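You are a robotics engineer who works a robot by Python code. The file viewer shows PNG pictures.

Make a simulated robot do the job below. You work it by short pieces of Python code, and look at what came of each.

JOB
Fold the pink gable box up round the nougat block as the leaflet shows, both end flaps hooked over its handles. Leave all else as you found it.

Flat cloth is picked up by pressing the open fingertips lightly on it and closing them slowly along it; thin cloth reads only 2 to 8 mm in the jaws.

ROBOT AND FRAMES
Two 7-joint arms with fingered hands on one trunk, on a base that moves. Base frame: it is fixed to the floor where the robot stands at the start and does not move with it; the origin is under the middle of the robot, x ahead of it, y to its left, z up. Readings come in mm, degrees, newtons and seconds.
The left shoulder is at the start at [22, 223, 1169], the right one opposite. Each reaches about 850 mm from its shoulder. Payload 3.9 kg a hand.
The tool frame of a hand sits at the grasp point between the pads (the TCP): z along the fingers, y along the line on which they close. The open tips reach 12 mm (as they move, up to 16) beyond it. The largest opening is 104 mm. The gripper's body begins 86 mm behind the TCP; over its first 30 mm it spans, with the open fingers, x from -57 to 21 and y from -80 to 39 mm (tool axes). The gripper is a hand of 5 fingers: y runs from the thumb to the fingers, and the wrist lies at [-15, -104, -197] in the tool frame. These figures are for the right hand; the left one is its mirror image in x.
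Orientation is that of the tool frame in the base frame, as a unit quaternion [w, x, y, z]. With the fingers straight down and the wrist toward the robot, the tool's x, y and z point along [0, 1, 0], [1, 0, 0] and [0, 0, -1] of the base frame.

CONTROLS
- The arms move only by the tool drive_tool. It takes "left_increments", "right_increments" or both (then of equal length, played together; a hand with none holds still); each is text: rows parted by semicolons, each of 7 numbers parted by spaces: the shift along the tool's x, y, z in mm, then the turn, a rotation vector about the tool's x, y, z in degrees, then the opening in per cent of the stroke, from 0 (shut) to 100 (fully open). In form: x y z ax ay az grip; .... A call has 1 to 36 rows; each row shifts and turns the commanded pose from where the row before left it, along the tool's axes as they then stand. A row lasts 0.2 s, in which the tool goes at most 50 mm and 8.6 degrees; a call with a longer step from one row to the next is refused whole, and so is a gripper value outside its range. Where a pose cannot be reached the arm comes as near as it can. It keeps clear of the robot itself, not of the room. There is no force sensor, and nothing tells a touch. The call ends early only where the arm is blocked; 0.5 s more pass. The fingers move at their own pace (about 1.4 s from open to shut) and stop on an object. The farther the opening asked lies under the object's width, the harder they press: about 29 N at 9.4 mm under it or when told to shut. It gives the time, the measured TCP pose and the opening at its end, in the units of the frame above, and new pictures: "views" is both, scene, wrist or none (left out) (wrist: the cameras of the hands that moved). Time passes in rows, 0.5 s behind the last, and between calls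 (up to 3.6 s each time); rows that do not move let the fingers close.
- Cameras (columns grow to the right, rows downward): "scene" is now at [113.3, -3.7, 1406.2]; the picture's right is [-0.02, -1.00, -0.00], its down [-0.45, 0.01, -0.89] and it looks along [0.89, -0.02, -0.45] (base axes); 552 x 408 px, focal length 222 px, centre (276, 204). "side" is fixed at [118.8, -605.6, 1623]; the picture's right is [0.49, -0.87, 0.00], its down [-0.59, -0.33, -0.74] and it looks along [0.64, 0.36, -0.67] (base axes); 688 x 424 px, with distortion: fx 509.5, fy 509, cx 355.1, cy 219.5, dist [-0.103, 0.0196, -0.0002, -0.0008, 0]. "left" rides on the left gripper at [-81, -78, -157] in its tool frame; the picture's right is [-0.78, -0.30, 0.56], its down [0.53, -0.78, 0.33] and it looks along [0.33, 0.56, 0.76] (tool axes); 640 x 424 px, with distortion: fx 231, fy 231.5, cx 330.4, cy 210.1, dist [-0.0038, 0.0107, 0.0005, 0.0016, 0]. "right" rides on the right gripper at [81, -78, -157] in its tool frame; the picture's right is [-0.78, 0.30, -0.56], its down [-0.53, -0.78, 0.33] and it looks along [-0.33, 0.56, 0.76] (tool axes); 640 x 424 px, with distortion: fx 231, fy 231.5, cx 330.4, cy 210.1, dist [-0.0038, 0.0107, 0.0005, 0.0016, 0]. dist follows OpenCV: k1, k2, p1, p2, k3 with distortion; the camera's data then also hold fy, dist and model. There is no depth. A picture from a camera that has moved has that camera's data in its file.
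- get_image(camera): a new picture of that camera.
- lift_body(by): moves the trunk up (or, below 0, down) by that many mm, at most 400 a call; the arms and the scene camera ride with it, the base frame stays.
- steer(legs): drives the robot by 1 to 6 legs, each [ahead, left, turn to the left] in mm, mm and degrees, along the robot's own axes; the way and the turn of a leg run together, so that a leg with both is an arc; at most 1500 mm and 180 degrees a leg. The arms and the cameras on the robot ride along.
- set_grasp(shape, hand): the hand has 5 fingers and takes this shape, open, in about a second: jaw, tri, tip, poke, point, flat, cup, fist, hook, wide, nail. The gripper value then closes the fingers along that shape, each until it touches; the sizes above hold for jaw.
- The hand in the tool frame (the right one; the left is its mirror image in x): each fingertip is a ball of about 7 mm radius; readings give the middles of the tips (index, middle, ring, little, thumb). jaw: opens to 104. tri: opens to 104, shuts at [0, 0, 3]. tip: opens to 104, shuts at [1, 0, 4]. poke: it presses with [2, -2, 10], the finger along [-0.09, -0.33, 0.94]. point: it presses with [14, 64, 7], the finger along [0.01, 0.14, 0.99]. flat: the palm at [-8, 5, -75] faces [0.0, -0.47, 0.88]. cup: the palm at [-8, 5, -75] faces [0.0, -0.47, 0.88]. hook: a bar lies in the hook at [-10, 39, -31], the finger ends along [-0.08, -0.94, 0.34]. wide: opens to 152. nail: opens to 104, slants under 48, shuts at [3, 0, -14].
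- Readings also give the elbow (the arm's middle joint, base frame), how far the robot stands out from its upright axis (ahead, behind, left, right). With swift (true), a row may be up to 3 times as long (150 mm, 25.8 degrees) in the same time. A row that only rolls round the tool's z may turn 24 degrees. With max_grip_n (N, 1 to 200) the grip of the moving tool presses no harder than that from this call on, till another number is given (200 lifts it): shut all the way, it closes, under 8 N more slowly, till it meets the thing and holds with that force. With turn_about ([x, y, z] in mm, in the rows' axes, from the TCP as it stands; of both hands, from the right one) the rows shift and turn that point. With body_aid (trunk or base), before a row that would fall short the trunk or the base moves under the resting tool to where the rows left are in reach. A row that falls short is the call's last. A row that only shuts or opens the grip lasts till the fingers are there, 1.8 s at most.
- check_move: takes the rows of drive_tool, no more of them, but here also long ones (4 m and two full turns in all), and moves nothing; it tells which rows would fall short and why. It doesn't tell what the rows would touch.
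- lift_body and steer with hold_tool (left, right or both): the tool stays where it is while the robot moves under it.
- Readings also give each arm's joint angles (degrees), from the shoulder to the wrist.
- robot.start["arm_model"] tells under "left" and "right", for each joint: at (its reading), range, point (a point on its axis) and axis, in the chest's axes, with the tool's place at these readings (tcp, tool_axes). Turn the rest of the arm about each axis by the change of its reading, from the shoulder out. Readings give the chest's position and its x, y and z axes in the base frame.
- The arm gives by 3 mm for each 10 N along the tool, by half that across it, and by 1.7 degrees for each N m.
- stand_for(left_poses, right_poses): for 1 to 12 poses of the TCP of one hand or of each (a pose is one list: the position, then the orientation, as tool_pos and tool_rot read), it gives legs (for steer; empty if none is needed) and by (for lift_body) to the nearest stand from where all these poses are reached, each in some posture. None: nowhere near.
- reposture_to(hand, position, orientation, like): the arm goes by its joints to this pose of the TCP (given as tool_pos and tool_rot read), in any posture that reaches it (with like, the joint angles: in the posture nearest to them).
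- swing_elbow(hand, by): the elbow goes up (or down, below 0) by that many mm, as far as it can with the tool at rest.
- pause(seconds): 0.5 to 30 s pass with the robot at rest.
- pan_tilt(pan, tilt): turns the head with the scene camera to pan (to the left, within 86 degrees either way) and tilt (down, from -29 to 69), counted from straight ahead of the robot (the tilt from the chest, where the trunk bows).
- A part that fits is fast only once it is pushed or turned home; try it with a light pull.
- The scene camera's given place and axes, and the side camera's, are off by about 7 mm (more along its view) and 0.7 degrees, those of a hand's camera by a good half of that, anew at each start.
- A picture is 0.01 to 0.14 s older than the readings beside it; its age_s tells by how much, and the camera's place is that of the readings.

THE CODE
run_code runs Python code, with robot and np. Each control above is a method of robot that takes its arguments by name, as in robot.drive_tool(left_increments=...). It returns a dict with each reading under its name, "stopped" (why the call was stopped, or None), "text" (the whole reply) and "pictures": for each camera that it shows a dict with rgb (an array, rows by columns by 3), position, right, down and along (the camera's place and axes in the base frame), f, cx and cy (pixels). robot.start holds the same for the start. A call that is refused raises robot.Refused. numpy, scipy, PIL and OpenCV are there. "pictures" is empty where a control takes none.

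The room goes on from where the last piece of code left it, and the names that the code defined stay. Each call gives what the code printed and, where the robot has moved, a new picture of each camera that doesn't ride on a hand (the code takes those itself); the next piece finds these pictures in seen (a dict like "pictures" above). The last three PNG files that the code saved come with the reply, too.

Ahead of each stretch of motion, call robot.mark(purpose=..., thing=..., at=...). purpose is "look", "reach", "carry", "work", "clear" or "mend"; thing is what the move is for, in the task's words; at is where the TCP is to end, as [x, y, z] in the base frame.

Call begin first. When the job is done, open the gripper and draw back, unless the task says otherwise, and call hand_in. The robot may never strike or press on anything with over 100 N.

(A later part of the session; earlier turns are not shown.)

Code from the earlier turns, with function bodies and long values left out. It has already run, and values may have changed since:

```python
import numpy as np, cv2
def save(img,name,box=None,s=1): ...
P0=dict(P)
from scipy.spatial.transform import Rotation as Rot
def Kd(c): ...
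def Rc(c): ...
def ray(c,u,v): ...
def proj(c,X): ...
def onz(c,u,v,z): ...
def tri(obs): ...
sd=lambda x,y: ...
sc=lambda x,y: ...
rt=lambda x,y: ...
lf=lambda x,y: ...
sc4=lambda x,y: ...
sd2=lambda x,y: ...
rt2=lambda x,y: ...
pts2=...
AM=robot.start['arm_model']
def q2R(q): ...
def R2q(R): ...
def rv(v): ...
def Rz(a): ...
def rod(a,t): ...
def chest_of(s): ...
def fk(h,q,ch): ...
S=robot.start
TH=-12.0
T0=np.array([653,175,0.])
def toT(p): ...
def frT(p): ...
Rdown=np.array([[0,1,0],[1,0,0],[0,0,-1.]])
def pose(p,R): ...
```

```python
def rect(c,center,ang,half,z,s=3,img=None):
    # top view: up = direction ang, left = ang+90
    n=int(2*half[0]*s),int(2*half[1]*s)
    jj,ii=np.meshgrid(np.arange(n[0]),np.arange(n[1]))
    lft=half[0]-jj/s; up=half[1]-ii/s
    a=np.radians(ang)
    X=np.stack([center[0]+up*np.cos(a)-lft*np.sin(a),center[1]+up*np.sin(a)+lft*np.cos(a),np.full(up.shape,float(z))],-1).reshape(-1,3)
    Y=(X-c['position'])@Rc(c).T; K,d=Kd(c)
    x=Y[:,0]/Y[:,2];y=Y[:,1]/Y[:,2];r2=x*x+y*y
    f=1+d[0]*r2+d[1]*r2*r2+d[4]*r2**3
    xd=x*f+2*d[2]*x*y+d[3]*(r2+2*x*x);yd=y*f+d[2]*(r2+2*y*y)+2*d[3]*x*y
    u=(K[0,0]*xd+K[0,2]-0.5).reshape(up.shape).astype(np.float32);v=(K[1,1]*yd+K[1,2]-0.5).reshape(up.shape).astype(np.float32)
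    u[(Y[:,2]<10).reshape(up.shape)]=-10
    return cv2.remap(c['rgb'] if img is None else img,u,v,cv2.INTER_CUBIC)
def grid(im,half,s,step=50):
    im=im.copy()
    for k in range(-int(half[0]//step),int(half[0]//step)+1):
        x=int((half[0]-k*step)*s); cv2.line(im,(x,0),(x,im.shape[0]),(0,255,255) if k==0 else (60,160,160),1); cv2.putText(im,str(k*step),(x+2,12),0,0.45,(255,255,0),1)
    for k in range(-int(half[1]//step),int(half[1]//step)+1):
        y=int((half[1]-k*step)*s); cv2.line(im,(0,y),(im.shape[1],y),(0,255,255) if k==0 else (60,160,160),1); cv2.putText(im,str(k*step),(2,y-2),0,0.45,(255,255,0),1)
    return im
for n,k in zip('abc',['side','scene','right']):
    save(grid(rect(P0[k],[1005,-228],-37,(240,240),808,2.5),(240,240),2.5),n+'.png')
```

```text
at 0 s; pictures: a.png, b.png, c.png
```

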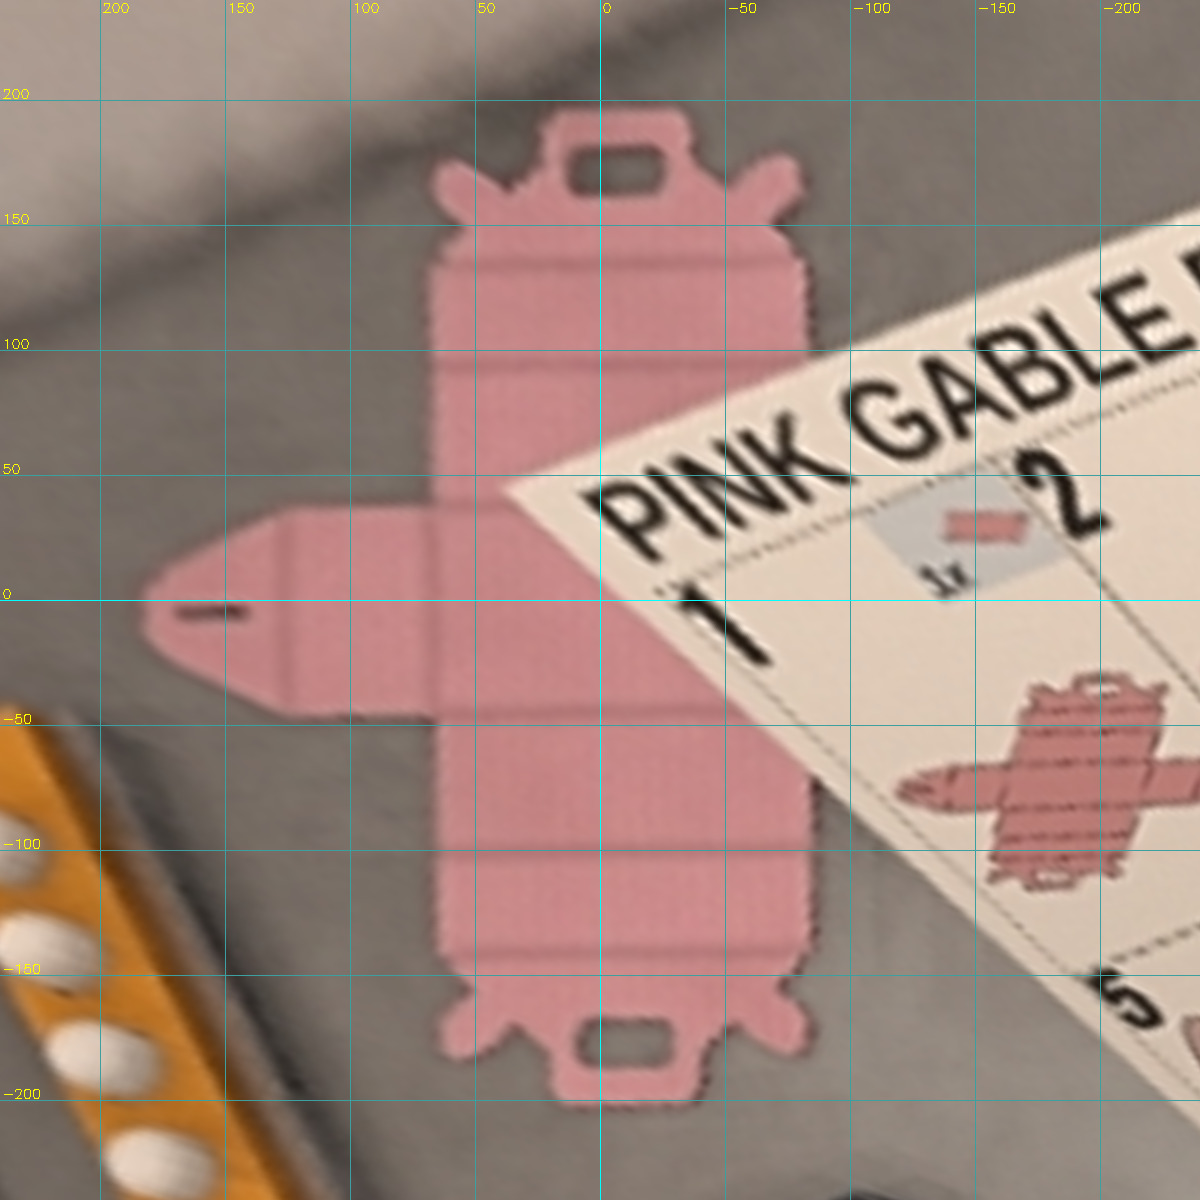

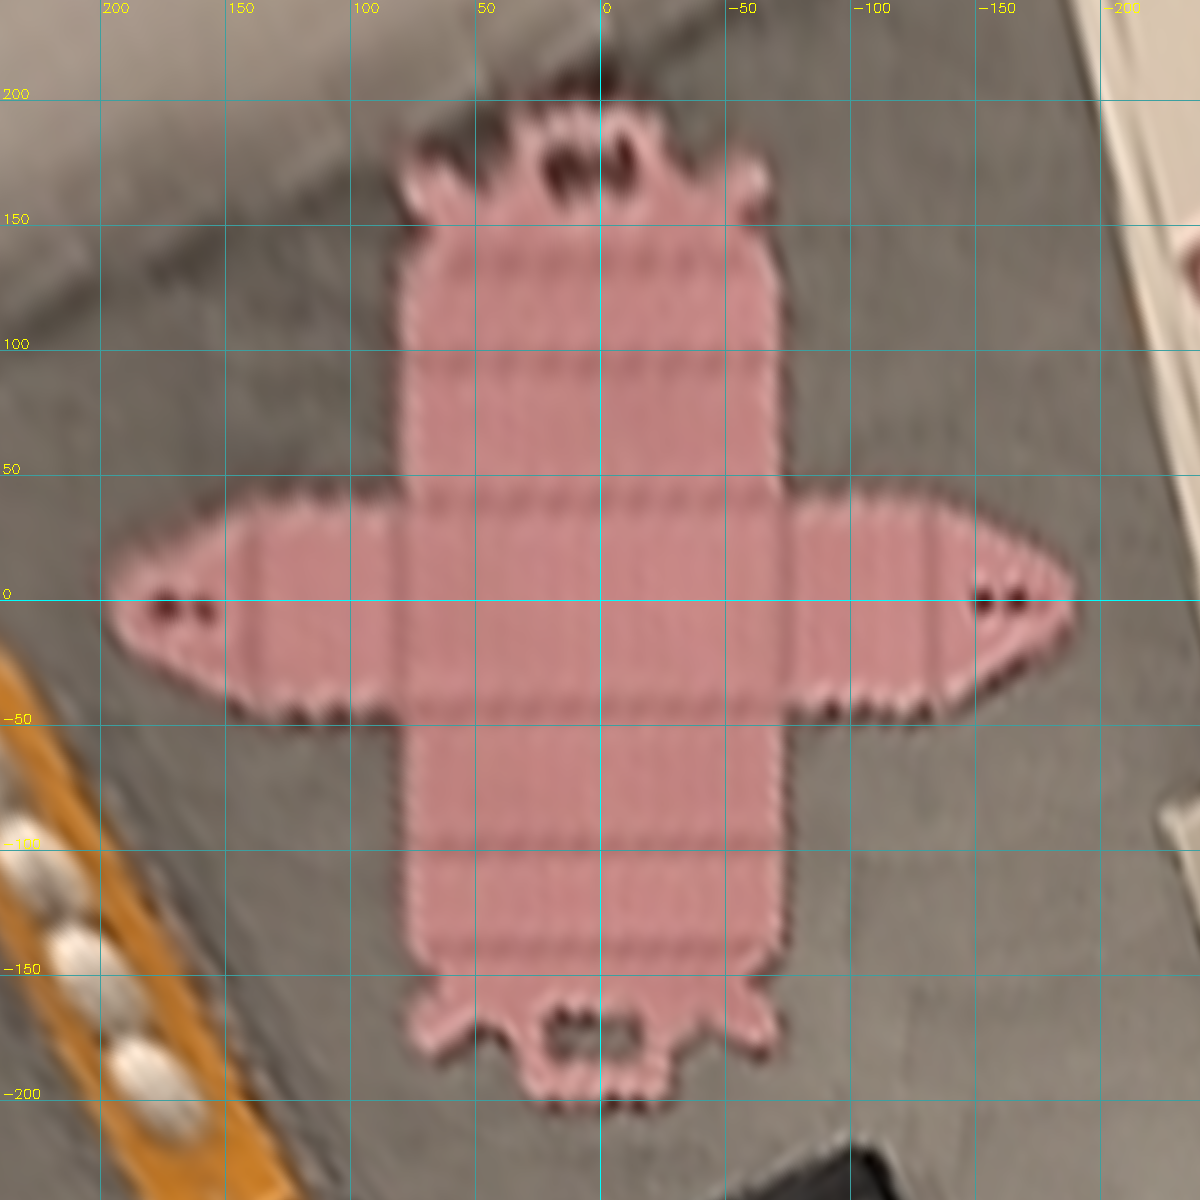

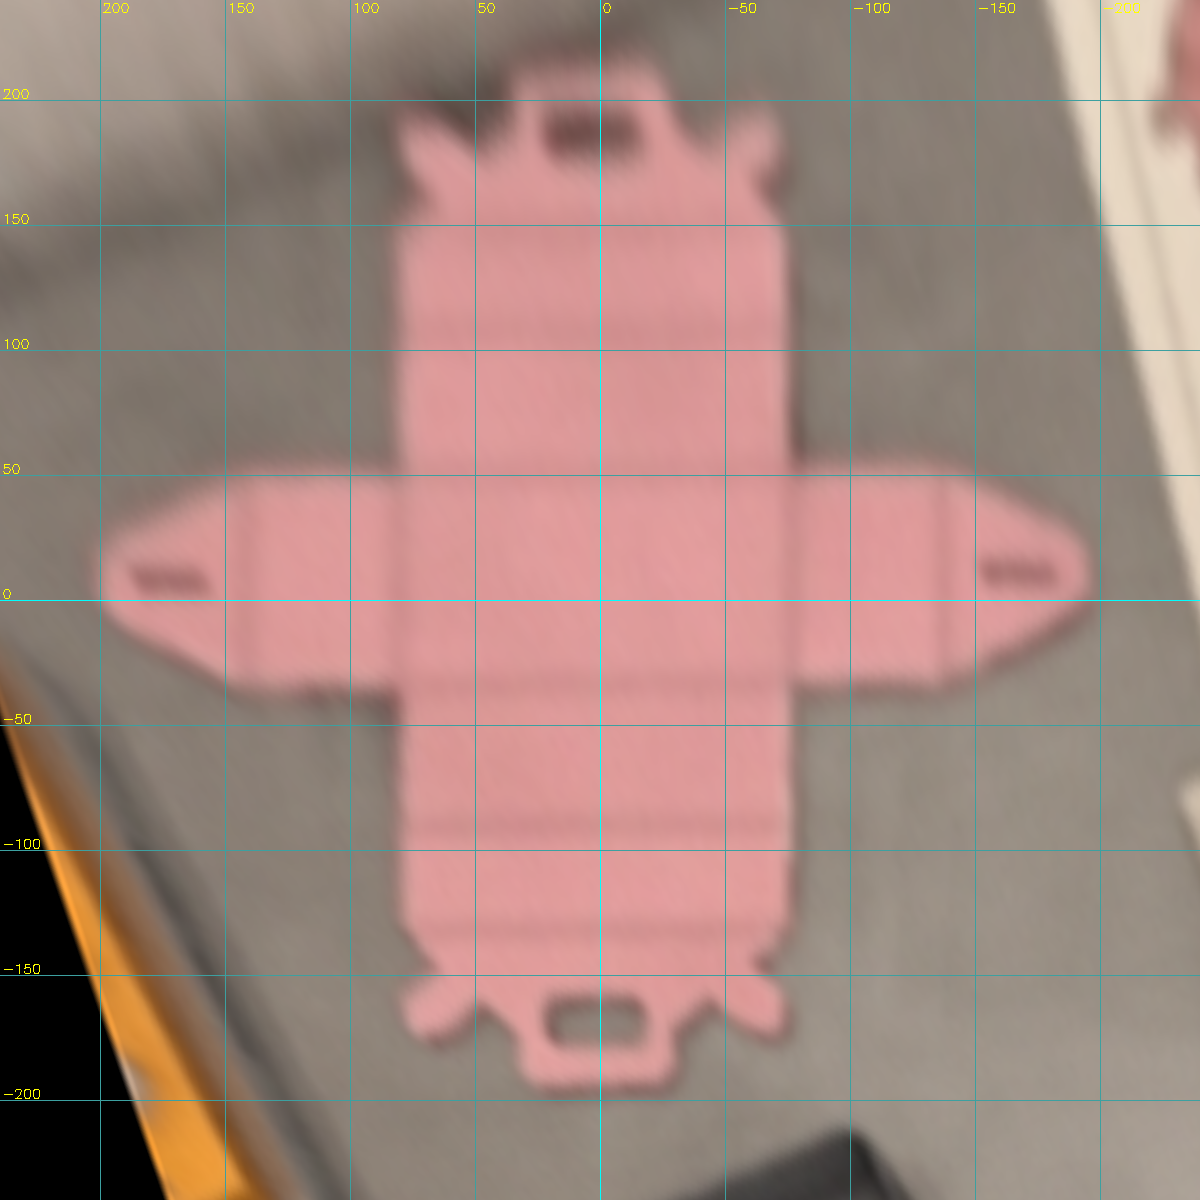

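```python
robot.mark(purpose="look",thing="table edge and pink gable box",at=[408,-247,988])
S=robot.pan_tilt(pan=0,tilt=54)
print(S['text'])
c=S['pictures']['scene']; P1=c
print({a:b for a,b in c.items() if a!='rgb'})
save(c['rgb'],'a.png',None,2.5)
```

```text
t: 1.3
left_tool_pos: [480.7, 149.3, 953.6]
left_tool_rot: [-0.002, 0.708, 0.707, 0.0]
left_opening: 103.7
left_shape: jaw
left_fingertips: [[-6.5, 57.9, 2.6], [10.7, 58.9, 3.1], [27.4, 60.0, -0.4], [43.2, 57.0, -18.7], [0.8, -59.4, 2.2]]
left_joint angles: [34.9, 1.5, -12.2, 118.4, 0.5, -113.7, 12.5]
left_elbow: [216.7, 226.3, 905.0]
right_tool_pos: [407.6, -247.6, 987.6]
right_tool_rot: [-0.001, 0.707, 0.707, 0.0]
right_opening: 103.2
right_shape: jaw
right_fingertips: [[6.1, 58.4, 2.8], [-11.1, 59.0, 3.9], [-27.5, 60.1, -0.2], [-43.6, 57.2, -19.5], [-0.1, -58.7, 2.1]]
right_joint angles: [58.9, 64.3, -47.5, 134.1, -124.9, 89.7, -121.0]
right_elbow: [157.2, -510.8, 1092.2]
trunk travel left (down, up): [-284.0, 107.0]
robot x, y, heading: [-2.4, -2.3, 0.1]
stands out: [556.0, 376.0, 283.0, 587.0]
chest position: [-15.9, -1.5, 1169.7]
chest axes: [[0.9991, 0.0001, -0.0436], [0.0, 1.0, 0.0012], [0.0436, -0.0012, 0.9991]]
head pan, tilt: [-0.1, 53.9]
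{'position': array([  89.7,   -1.7, 1360.6]), 'right': array([-0., -1., -0.]), 'down': array([-0.8,  0. , -0.6]), 'along': array([ 0.6,  0. , -0.8]), 'f': 222.5, 'cx': 276.0, 'cy': 204.0, 'age_s': 0.021}
at 1 s; pictures: scene, side, a.png
```

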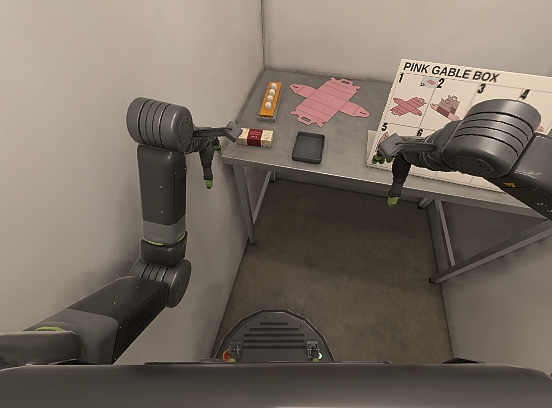

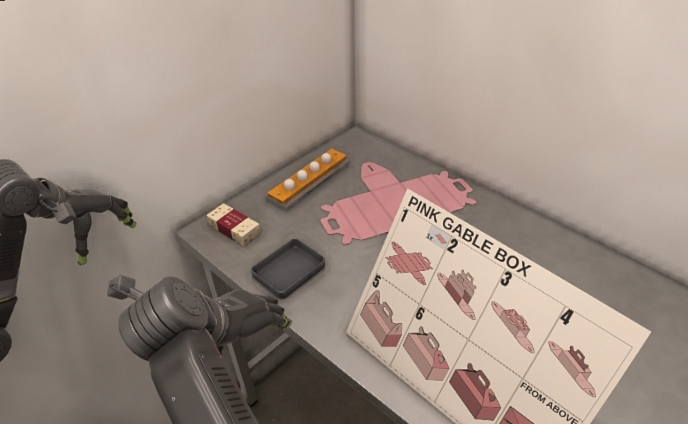

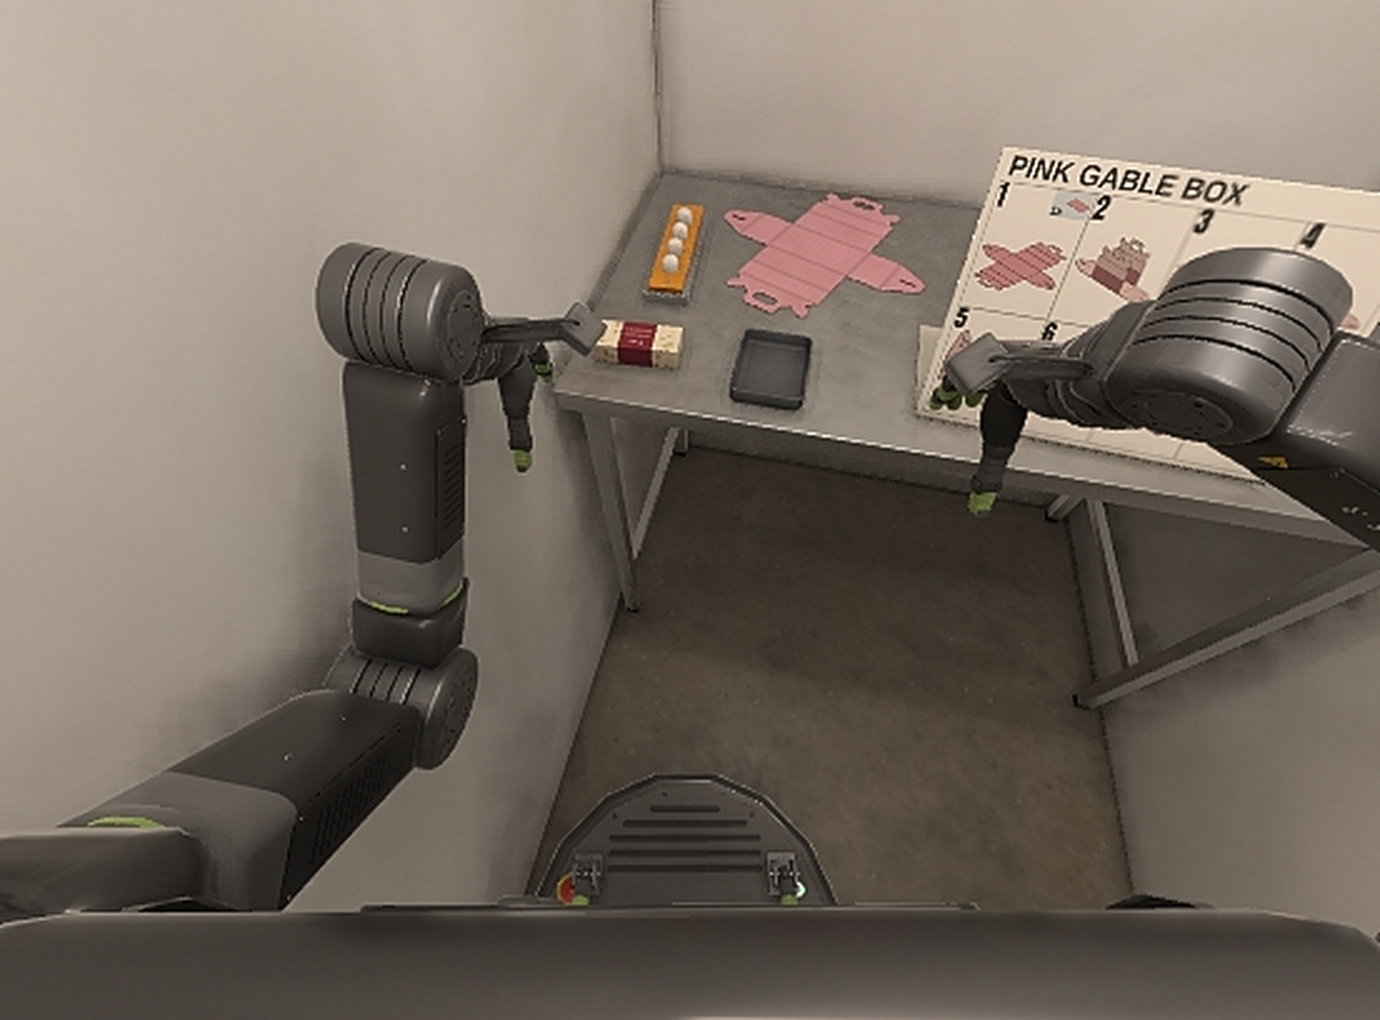

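```python
x=robot.check_move(right_increments="100 0 -100 0 0 0 100")
print({k:v for k,v in x.items() if k!='pictures'})
c=P1
s25=lambda x,y:(P1,x/2.5,y/2.5)
print('left wall',[toT(onz(*s25(x,y),0)) for x,y in [(527,880),(620,605)]])
print('right wall',[toT(onz(*s25(x,y),0)) for x,y in [(1132,890),(1072,520)]])
print('legs',[toT(onz(*s25(x,y),0)) for x,y in [(632,610),(1080,705),(1050,518),(682,452)]])
print('front edge',[toT(onz(*s25(x,y),810)) for x,y in [(556,392),(900,445),(1370,528)]])
print('leaflet bottom',[toT(onz(*s25(x,y),810)) for x,y in [(917,413),(1262,485),(920,326)]])
print('tray',[toT(onz(*s25(x,y),835)) for x,y in [(745,330),(812,335),(731,392),(805,400)]])
print('nougat',[toT(onz(*s25(x,y),843)) for x,y in [(606,320),(684,325),(596,344),(680,351)]])
print('base', [onz(*s25(x,y),250) for x,y in [(685,775),(535,895),(835,900)]])
print(toT([0,0,0]))
```

```text
{'stopped': None, 'text': 'every row is in reach\nright fingertips at the last pose, as now bent (base frame): [[465.0, -140.0, 1086.0], [466.0, -157.0, 1085.0], [466.0, -174.0, 1089.0], [464.0, -189.0, 1108.0], [348.0, -146.0, 1087.0]]', 'every row is in reach': '', 'right fingertips at the last pose, as now bent (base frame)': [[465.0, -140.0, 1086.0], [466.0, -157.0, 1085.0], [466.0, -174.0, 1089.0], [464.0, -189.0, 1108.0], [348.0, -146.0, 1087.0]]}
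left wall [array([-583.3,   36.4,    0. ]), array([38.3, 17.2,  0. ])]
right wall [array([ -346.5, -1164.8,    -0. ]), array([  565.1, -1192.7,     0. ])]
legs [array([ 31.1, -17.6,   0. ]), array([   16.7, -1125. ,     0. ]), array([  559.2, -1131.3,     0. ]), array([580.8, -31.1,   0. ])]
front edge [array([ -2.3,   8.5, 810. ]), array([  -1.9, -457.6,  810. ]), array([ -17.8, -991.9,  810. ])]
leaflet bottom [array([  60. , -479.8,  810. ]), array([  24.1, -891. ,  810. ]), array([ 245.4, -486.8,  810. ])]
tray [array([ 149.9, -230.3,  835. ]), array([ 158.7, -326. ,  835. ]), array([  22. , -231.4,  835. ]), array([  27.5, -328.4,  835. ])]
nougat [array([120.4, -31. , 843. ]), array([ 132.6, -143.8,  843. ]), array([ 67.5, -32.4, 843. ]), array([  77.4, -150.2,  843. ])]
base [array([248.9,   8.5, 250. ]), array([ 69.5, 254.1, 250. ]), array([  62.2, -237.5,  250. ])]
[-602.3 -306.9    0. ]
at 1 s; pictures: scene, side
```

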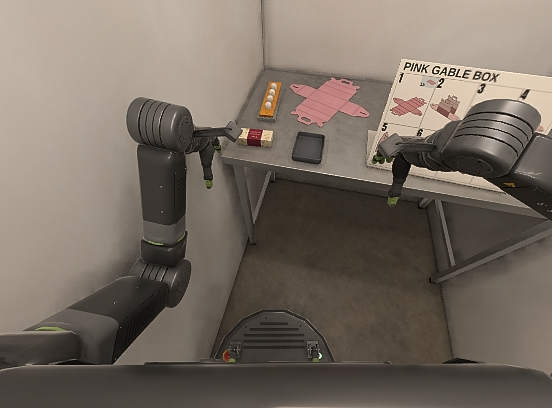

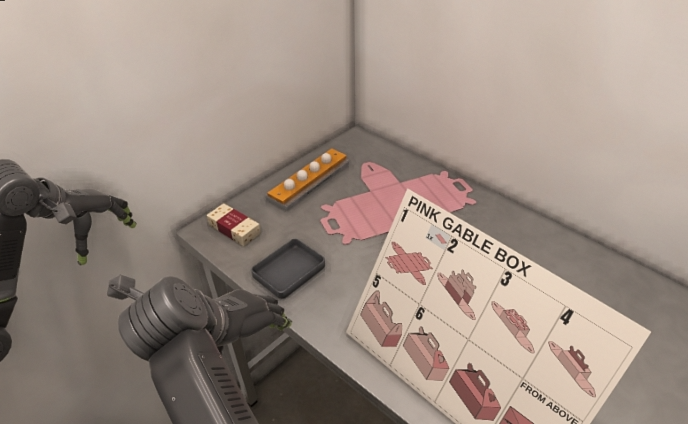

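```python
ZT=809.
def ik(h,q0,p,R,ch,elb=None,it=60,wl=0.02):
    q=np.array(q0,float);lo,hi=np.array(AM[h]['range']).T
    for k in range(it):
        pp,RR,P_,A=fk(h,q,ch)
        e=np.r_[p-pp,200*Rot.from_matrix(R@RR.T).as_rotvec()]
        J=np.r_[np.cross(A,pp-P_).T,200*A.T]
        Jp=J.T@np.linalg.inv(J@J.T+25*np.eye(6))
        dq=Jp@e
        if elb is not None:
            n=np.linalg.svd(J)[2][-1]
            Je=np.cross(A,P_[3]-P_).T;Je[:,3:]=0
            g=Je@n; dq=dq+n*np.clip(g@(elb-P_[3])/(g@g+2000)*0.5,-0.2,0.2)
        m=np.abs(dq).max()
        if m>0.3:dq*=0.3/m
        q=np.clip(q+np.degrees(dq),lo+1,hi-1)
        if m<2e-4:break
    pp,RR,_,_=fk(h,q,ch)
    return q,np.linalg.norm(np.r_[p-pp,200*Rot.from_matrix(R@RR.T).as_rotvec()])
def spheres(h,q,ch):
    p,R,P_,A=fk(h,q,ch);sx=1 if h=='right' else -1
    out=[]
    for t in np.linspace(0,1,6): out.append((P_[1]+t*(P_[3]-P_[1]),55,'upper'))
    for t in np.linspace(0.15,0.85,6): out.append((P_[3]+t*(P_[5]-P_[3]),46,'fore'))
    for s in (-18,18): out.append((P_[5]+s*A[5],52,'wrist'))
    for c_,r_,n in [([-15,-65,-146],38,'hand'),([-15,-30,-105],42,'hand'),([-17,10,-70],40,'hand'),([81,-78,-160],26,'cam'),([45,-75,-160],15,'cam')]:
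        out.append((p+R@(np.array(c_)*[sx,1,1]),r_,n))
    return out
def dbox(p,lo,hi): 
    d=np.maximum(np.maximum(np.array(lo)-p,p-np.array(hi)),0); return np.linalg.norm(d)
def dleaf(t):
    tr=np.array([[48,809],[190,1082],[210,1082],[260,809]],np.float32)
    d=max(0,-cv2.pointPolygonTest(tr,(float(t[0]+0.05*max(0,-t[1]-483)*(t[0]<150)),float(t[2])),True))
    return np.hypot(d,max(0,t[1]+480,-920-t[1]))
def envd(p):
    t=toT(p)
    return {'lwall':12-t[1],'bwall':622-t[0],'table':dbox(t,[0,-1150,765],[625,5,ZT]),'leaf':dleaf(t),'tray':dbox(t,[22,-332,800],[163,-228,837]),'rack':dbox(t,[220,-115,800],[475,-55,868])}
def clear(h,q,ch):
    best=(1e9,)
    for c_,r_,n in spheres(h,q,ch):
        for k,d in envd(c_).items():
            if d-r_<best[0]: best=(round(d-r_),n,k)
    return best
def selfclear(ql,qr,ch):
    best=(1e9,)
    for a,ra,na in spheres('left',ql,ch):
        for b,rb,nb in spheres('right',qr,ch):
            d=np.linalg.norm(a-b)-ra-rb
            if d<best[0]:best=(round(d),na,nb)
    return best
def chest_at(u,v,hd,dz=0,pitch=2.5):
    R=Rz(TH+hd); return frT([u,v,0])+R@np.array([-13.5,0,1169.7+dz]),R@rv([0,pitch,0])
def sols(h,p,R,ch,n=10):
    sgn=1 if h=='left' else -1
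    cp,cR=ch;sh=cp+cR@np.array([39,222*sgn,0]);res=[]
    seeds=[[35,1,-12,118,0,-100,12],[59,64,-47,100,-125,80,-121],[59,64,-47,100,55,-80,59]] if h=='right' else [[35,1,-12,118,0,-100,12],[59,64,47,100,125,80,121],[59,64,47,100,-55,-80,-59]]
    for a in np.linspace(-20,160,n):
        e=sh+cR@np.array([200,sgn*260*np.sin(np.radians(a)),-260*np.cos(np.radians(a))])
        best=None
        for s in seeds:
            q,err=ik(h,s,p,R,ch,e,40)
            if err<2:
                d=np.linalg.norm(fk(h,q,ch)[2][3]-e)
                if best is None or d<best[0]-3: best=(d,q)
        if best is not None: res.append((round(a),best[1],toT(fk(h,best[1],ch)[2][3]),clear(h,best[1],ch)))
    return res
for dz in (0,100):
    ch=chest_at(-160,-320,0,dz)
    for h,t,yaw in [('right',[320,-330,915],0),('right',[320,-330,915],-20),('right',[320,-480,820],0)]:
        print(dz,h,t,yaw)
        for r_ in sols(h,frT(t),Rz(TH+yaw)@Rdown,ch,7): print('   ',*r_)
```

```text
0 right [320, -330, 915] 0
    -20 [  31.6  -12.   -27.8  107.5  -14.7 -105.5   22.8] [  36.2 -464.8  899.3] (-1, 'upper', 'leaf')
    10 [  42.6    3.6  -42.6  107.4    5.  -107.2   44.1] [  88.1 -548.8  927.7] (-39, 'upper', 'leaf')
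    40 [  56.2   14.6  -59.   107.4   22.3 -102.8   62.8] [ 130.7 -607.6  987. ] (-52, 'upper', 'leaf')
    70 [ 73.5  21.  -78.9 107.4  37.4 -93.2  79.5] [ 162.7 -640.5 1070.7] (-38, 'fore', 'leaf')
    100 [  93.1   21.  -101.1  107.4   49.7  -79.6   93.8] [ 178.6 -640.4 1168.8] (9, 'fore', 'leaf')
    130 [ 111.1   14.2 -121.7  107.4   59.   -63.4  106. ] [ 173.8 -605.1 1262. ] (49, 'fore', 'leaf')
    160 [ 124.9    2.6 -138.4  107.4   65.5  -46.3  116.9] [ 150.4 -543.2 1331.9] (76, 'fore', 'leaf')
0 right [320, -330, 915] -20
    -20 [  34.6  -12.9  -33.2  102.6  -24.2 -112.2   42.1] [  48.5 -458.2  909.5] (-4, 'upper', 'leaf')
    40 [  58.2    9.2  -61.8  102.6   17.6 -114.    79.9] [ 140.6 -576.6  993.3] (-55, 'upper', 'leaf')
    70 [  74.2   14.6  -79.8  102.6   36.6 -106.1   96.8] [ 172.5 -605.4 1071.6] (-44, 'upper', 'leaf')
    100 [  92.4   14.6 -100.1  102.6   52.8  -92.7  110.5] [ 187.5 -605.3 1165.3] (14, 'fore', 'leaf')
    130 [ 109.4    8.6 -119.2  102.6   65.9  -76.3  120.2] [ 180.8 -573.5 1254.5] (62, 'fore', 'leaf')
    160 [ 122.7   -1.4 -134.9  102.6   76.7  -59.3  126.4] [ 155.4 -519.1 1321.2] (97, 'fore', 'leaf')
0 right [320, -480, 820] 0
    -20 [ 15.8 -19.5   6.  112.4 -15.2 -86.  -12.6] [ -43.6 -434.7  872.2] (-52, 'wrist', 'leaf')
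    10 [ 20.4  15.2 -21.2 112.4   6.5 -89.   25.1] [ -18.8 -621.   872.2] (-51, 'wrist', 'leaf')
    40 [ 38.3  37.7 -50.6 112.4  22.2 -81.5  53.9] [  33.3 -729.9  958.8] (-52, 'wrist', 'leaf')
    70 [ 65.9  46.  -86.1 112.4  31.2 -70.7  75.7] [  82.6 -763.6 1062.2] (-52, 'wrist', 'leaf')
    100 [  92.8   41.4 -120.   112.4   35.5  -58.8   95.4] [ 122.8 -745.3 1160.6] (-52, 'wrist', 'leaf')
    130 [ 110.3   28.1 -144.9  112.4   34.9  -46.6  117. ] [ 150.8 -685.9 1243.5] (-52, 'wrist', 'leaf')
100 right [320, -330, 915] 0
    -20 [ 22.6  -6.5 -31.  101.3 -13.9 -89.8  28.8] [  -6.4 -494.8  970.4] (37, 'fore', 'leaf')
    10 [ 36.4   9.6 -50.7 101.2   3.7 -91.9  51.5] [  58.1 -581.2 1006.1] (-3, 'fore', 'leaf')
    40 [ 50.7  17.7 -68.7 101.2  16.9 -88.7  68.5] [ 107.5 -623.8 1062.9] (-19, 'fore', 'leaf')
    70 [ 66.9  20.9 -88.2 101.2  28.3 -82.2  84. ] [ 148.5 -639.7 1134.4] (-5, 'fore', 'leaf')
    100 [  84.3   18.3 -109.2  101.2   38.5  -72.3   99.3] [ 178.4 -626.7 1217.5] (31, 'fore', 'leaf')
    130 [ 100.1    9.7 -128.9  101.2   46.5  -59.5  114.5] [ 189.9 -581.7 1299.6] (61, 'fore', 'leaf')
    160 [ 111.9   -3.  -145.4  101.2   51.1  -45.3  130.1] [ 179.  -512.8 1361.8] (73, 'wrist', 'leaf')
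100 right [320, -330, 915] -20
    -20 [ 26.9  -6.7 -37.8  96.5 -21.5 -98.8  51.7] [  14.1 -491.4  980.6] (40, 'fore', 'leaf')
    10 [  39.6    5.4  -54.9   96.5   -2.3 -102.8   70.5] [  72.6 -556.5 1014.7] (2, 'fore', 'leaf')
    40 [  52.4   11.9  -70.7   96.5   13.7 -101.2   86.1] [ 118.1 -591.1 1065.2] (-16, 'fore', 'leaf')
    70 [ 67.1  14.6 -88.3  96.5  28.8 -95.5 100.8] [ 156.8 -604.8 1131.3] (-4, 'fore', 'leaf')
    100 [  83.3   12.3 -107.7   96.5   43.1  -85.4  114.7] [ 184.5 -593.  1211.2] (41, 'fore', 'leaf')
    130 [  98.5    4.6 -126.6   96.5   55.8  -71.5  126.7] [ 192.8 -551.7 1291.3] (80, 'fore', 'leaf')
    160 [ 110.2   -7.  -142.5   96.5   66.3  -55.9  136.3] [ 178.6 -489.3 1352.3] (109, 'fore', 'leaf')
100 right [320, -480, 820] 0
    10 [ 17.   21.4 -30.9 100.6   5.8 -70.4  34.7] [ -40.  -652.1  974.6] (-52, 'wrist', 'leaf')
    40 [ 41.   39.3 -68.6 100.6  16.5 -64.7  65.9] [  36.7 -734.7 1066. ] (-52, 'wrist', 'leaf')
    70 [ 63.9  41.1 -99.6 100.6  21.2 -58.5  86.2] [  92.3 -742.1 1141.9] (-52, 'wrist', 'leaf')
    100 [  82.2   35.1 -125.3  100.6   23.2  -52.1  105.2] [ 136.7 -716.5 1208.4] (-52, 'wrist', 'leaf')
at 1 s; pictures: none, as the robot has not moved
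```

```python
from scipy.spatial.transform import Slerp
CMD={};GR={'left':100.,'right':100.}
def meas(h): return np.array(S[h+'_tool_pos'],float),q2R(S[h+'_tool_rot'])
def sync(*hs):
    for h in hs or ('left','right'): CMD[h]=meas(h)
def interp(h,wps,v=40,w=7,start=None):
    p0,R0=start or CMD[h];g0=GR[h];out=[]
    for wp in wps:
        p1=np.array(wp[0],float) if wp[0] is not None else p0;R1=wp[1] if wp[1] is not None else R0;g1=wp[2] if len(wp)>2 and wp[2] is not None else g0
        r_=Rot.from_matrix(R0.T@R1).as_rotvec()
        n=max(1,int(np.ceil(max(np.linalg.norm(p1-p0)/v,np.degrees(np.linalg.norm(r_))/w)-1e-6)))
        if len(wp)>3: n=max(wp[3],int(np.ceil(max(np.linalg.norm(p1-p0)/49,np.degrees(np.linalg.norm(r_))/8.4))))
        for i in range(1,n+1):
            t=i/n; out.append((p0+t*(p1-p0),R0@Rot.from_rotvec(r_*t).as_matrix(),g0+t*(g1-g0)))
        p0,R0,g0=p1,R1,g1
    return out
def rows(h,ps):
    p0,R0=CMD[h];o=[]
    for p,R,g in ps:
        o.append(' '.join('%.3f'%x for x in [*(R0.T@(p-p0)),*np.degrees(Rot.from_matrix(R0.T@R).as_rotvec()),np.clip(g,0,100)]));p0,R0=p,R
    return '; '.join(o)
def sim(L=None,Rr=None,ch=None,q0=None,verbose=True):
    ch=ch or chest_of(S);q={h:np.array(S[h+'_joint angles']) for h in ('left','right')}
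    if q0:q.update(q0)
    n=max(len(L or []),len(Rr or []));worst={};ws=(1e9,)
    for i in range(n):
        for h,ps in (('left',L),('right',Rr)):
            if ps and i<len(ps):
                q[h],e=ik(h,q[h],ps[i][0],ps[i][1],ch,None,25)
                c_=clear(h,q[h],ch)
                w_=worst.setdefault(h,[(1e9,),0,0])
                if c_[0]<w_[0][0]:w_[0]=c_;w_[1]=i
                w_[2]=max(w_[2],round(e,1))
        s_=selfclear(q['left'],q['right'],ch)
        if s_[0]<ws[0]:ws=s_+(i,)
    if verbose:
        for h in worst: print(' sim',h,'min clear',worst[h][0],'row',worst[h][1],'ikerr',worst[h][2],'q',q[h],'elbT',toT(fk(h,q[h],ch)[2][3]))
        print(' sim self',ws)
    return q
def status(hs=('left','right')):
    ch=chest_of(S)
    print('t',S['t'],'stopped',S['stopped'],'chest',S['chest position'],'base',S['robot x, y, heading'])
    for h in hs:
        p,R=meas(h)
        print(h,'T',toT(p),'err',p-CMD[h][0],'rerr',np.degrees(Rot.from_matrix(R@CMD[h][1].T).as_rotvec()),'open',S[h+'_opening'],'q',S[h+'_joint angles'],'elbT',toT(S[h+'_elbow']),clear(h,S[h+'_joint angles'],ch))
LOG=[]
def go(L=None,Rr=None,check=False,**kw):
    global S
    if L and Rr:
        n=max(len(L),len(Rr));L=L+[L[-1]]*(n-len(L));Rr=Rr+[Rr[-1]]*(n-len(Rr))
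    a={}
    if L:a['left_increments']=rows('left',L)
    if Rr:a['right_increments']=rows('right',Rr)
    if check:
        print(robot.check_move(**a)['text']);return
    S=robot.drive_tool(**a,**kw)
    for h,ps in (('left',L),('right',Rr)):
        if ps: CMD[h]=(ps[-1][0],ps[-1][1]);GR[h]=ps[-1][2]
    status([h for h,ps in (('left',L),('right',Rr)) if ps])
    if S['stopped']: print(S['text'])
def shot(*cams):
    d={}
    for c_ in cams or ('left','right','scene','side'): d[c_]=robot.get_image(camera=c_)['pictures'][c_]
    d['S']={k:v for k,v in S.items() if k!='pictures'};LOG.append(d);return d
robot.mark(purpose="reach",thing="pink gable box",at=[408,-247,1068])
S=robot.lift_body(by=80);sync();status();print(S['chest axes'],S['trunk travel left (down, up)'])
ps=interp('right',[([470,-130,1120],Rdown)])
sim(None,ps);go(None,ps,check=True)
```

```text
t 2.9 stopped None chest [-28.2, -0.5, 1249.7] base [-2.4, -2.3, 0.1]
left T [-163.7  -59.7 1033.8] err [0. 0. 0.] rerr [0. 0. 0.] open 103.7 q [33.4, 1.2, -11.8, 115.8, 0.4, -112.0, 11.9] elbT [-447.3  -44.9  986.8] (-1, 'upper', 'lwall')
right T [-151.6 -465.3 1067.5] err [0. 0. 0.] rerr [0. 0. 0.] open 103.2 q [58.3, 63.6, -49.7, 131.8, -125.3, 88.6, -121.7] elbT [-346.7 -772.7 1176.1] (279, 'hand', 'leaf')
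[[1.0, 0.0, -0.0045], [0.0, 1.0, 0.0012], [0.0045, -0.0012, 1.0]] [-364.0, 27.0]
 sim right min clear (259, 'cam', 'lwall') row 3 ikerr 0 q [  72.9   35.7  -55.7  115.8 -129.7  103.4 -118.1] elbT [-247.8 -640.2 1178.7]
 sim self (96, 'cam', 'cam', 3)
every row is in reach
right fingertips at the last pose, as now bent (base frame): [[527.0, -121.0, 1118.0], [528.0, -138.0, 1117.0], [528.0, -155.0, 1121.0], [526.0, -170.0, 1140.0], [410.0, -127.0, 1119.0]]
at 3 s; pictures: scene, side
```

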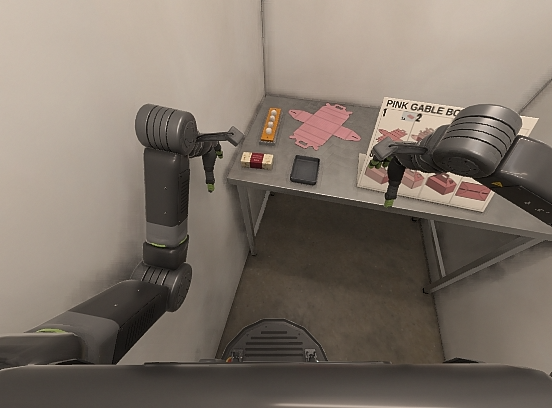

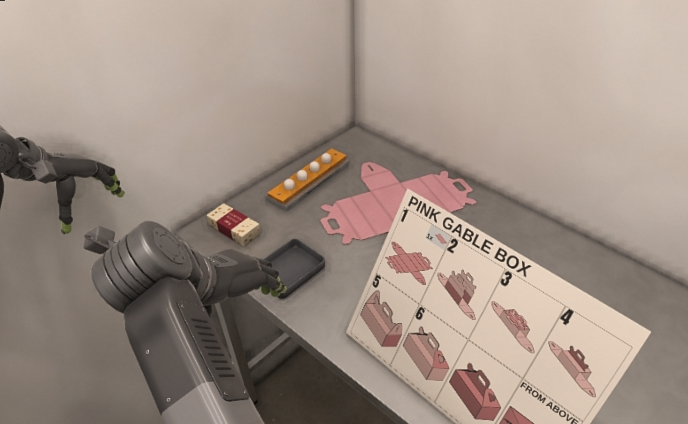

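```python
robot.mark(purpose="reach",thing="pink gable box",at=[470,-130,1120])
go(None,ps)
d=shot()
save(d['scene']['rgb'],'a.png',(340,80,552,230),6)
save(d['right']['rgb'],'b.png',None,2)
```

```text
t 4.9 stopped None chest [-28.1, -0.3, 1248.1] base [-2.4, -2.3, 0.1]
right T [-118.  -334.  1120.9] err [-1.9  2.8  0.9] rerr [0.1 0.1 0. ] open 103.2 q [76.1, 36.6, -59.2, 116.3, -127.4, 102.0, -115.5] elbT [-245.  -645.3 1193.8] (256, 'cam', 'lwall')
at 5 s; pictures: scene, side, a.png, b.png
```

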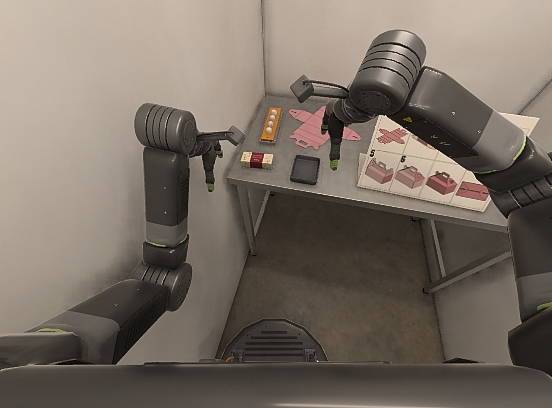

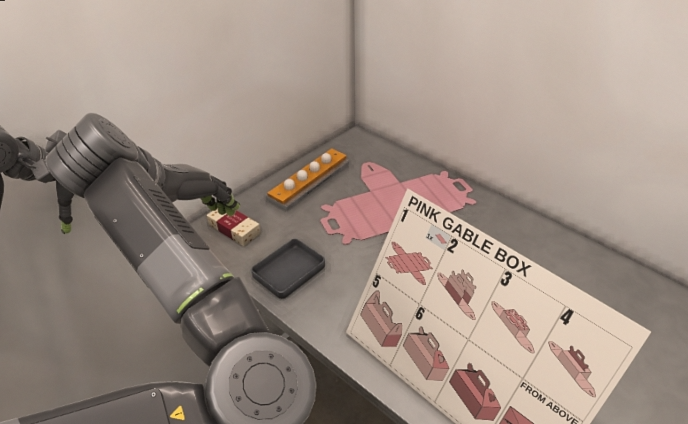

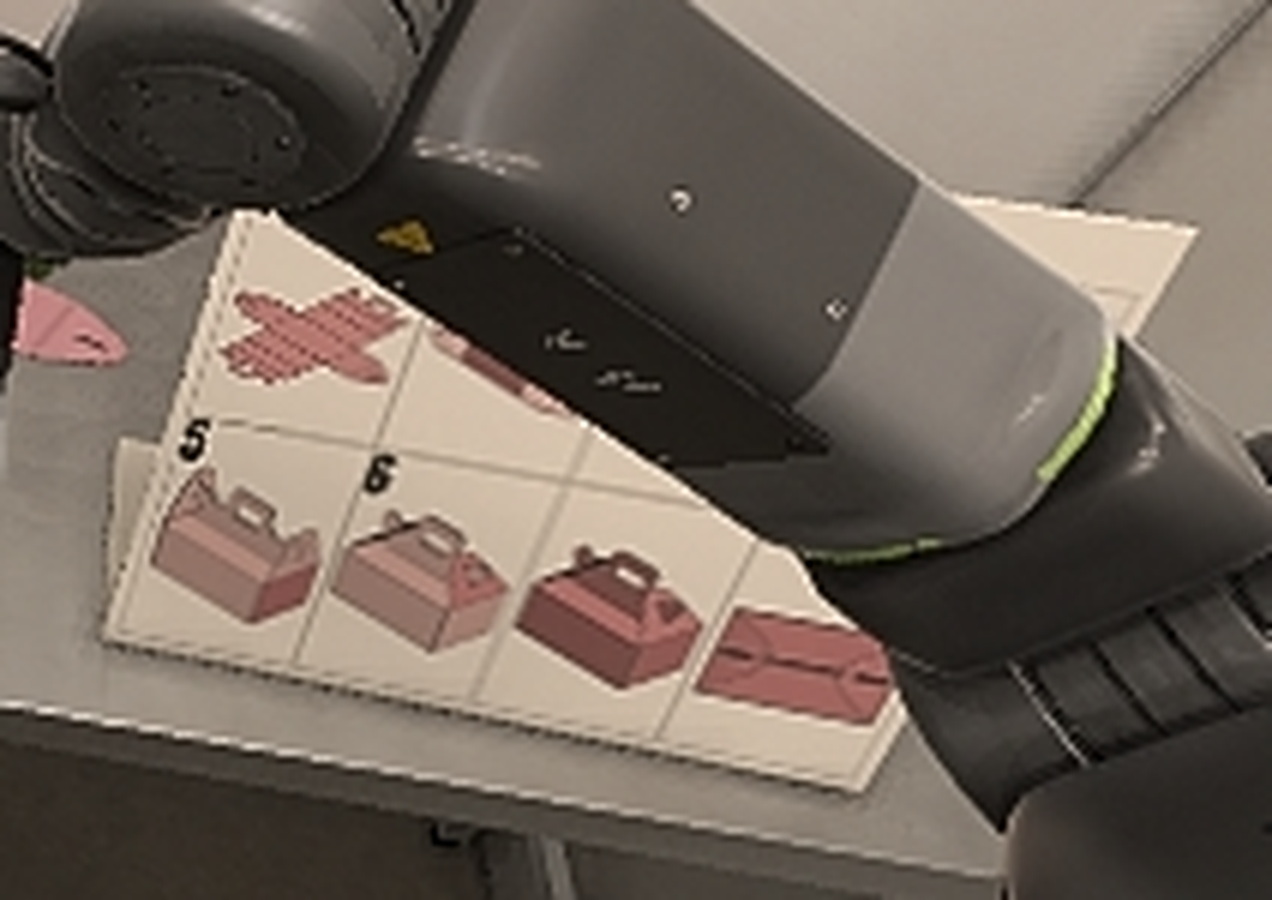

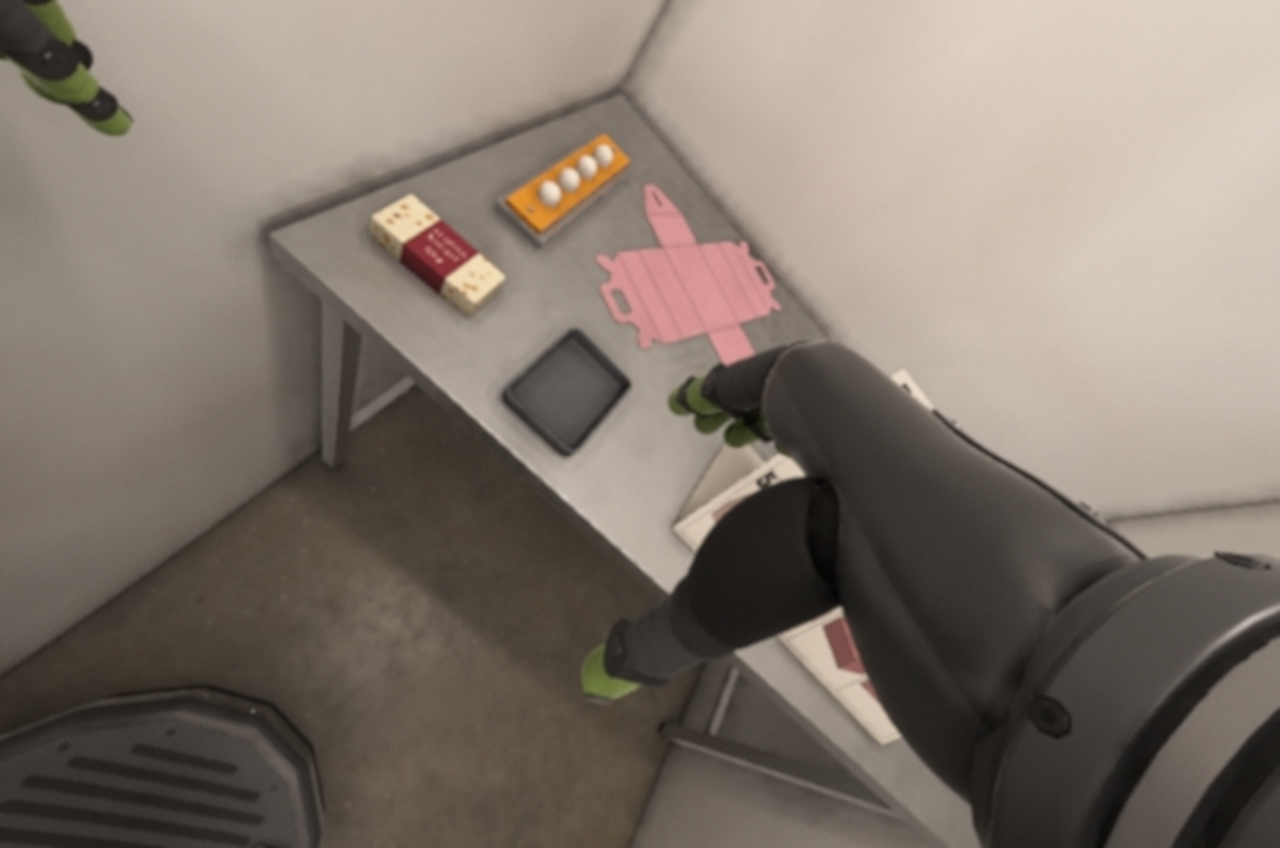

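```python
robot.mark(purpose="reach",thing="nougat block",at=[755,-65,1034])
S=robot.steer(legs=[[100,-28,-12],[160,-3,0]]);sync();status()
print(toT(S['robot x, y, heading'][:2]+[0]))
d=shot()
save(d['scene']['rgb'],'a.png',None,2.5)
save(d['left']['rgb'],'b.png',None,2)
save(d['right']['rgb'],'c.png',None,2)
```

```text
t 7.9 stopped None chest [225.6, -69.2, 1249.3] base [252.1, -71.0, -12.2]
left T [ 141.5 -177.4 1033.2] err [0. 0. 0.] rerr [0. 0. 0.] open 103.9 q [33.6, 1.1, -11.8, 116.1, 0.3, -112.3, 11.9] elbT [-135.1 -101.7  986.8] (59, 'upper', 'lwall')
right T [ 129.2 -456.1 1120.7] err [0. 0. 0.] rerr [0. 0. 0.] open 103.7 q [76.1, 36.5, -59.2, 116.4, -127.4, 102.0, -115.5] elbT [ -63.8 -732.5 1190.2] (83, 'hand', 'leaf')
[-341. -324.    0.]
at 8 s; pictures: scene, side, a.png, b.png, c.png
```

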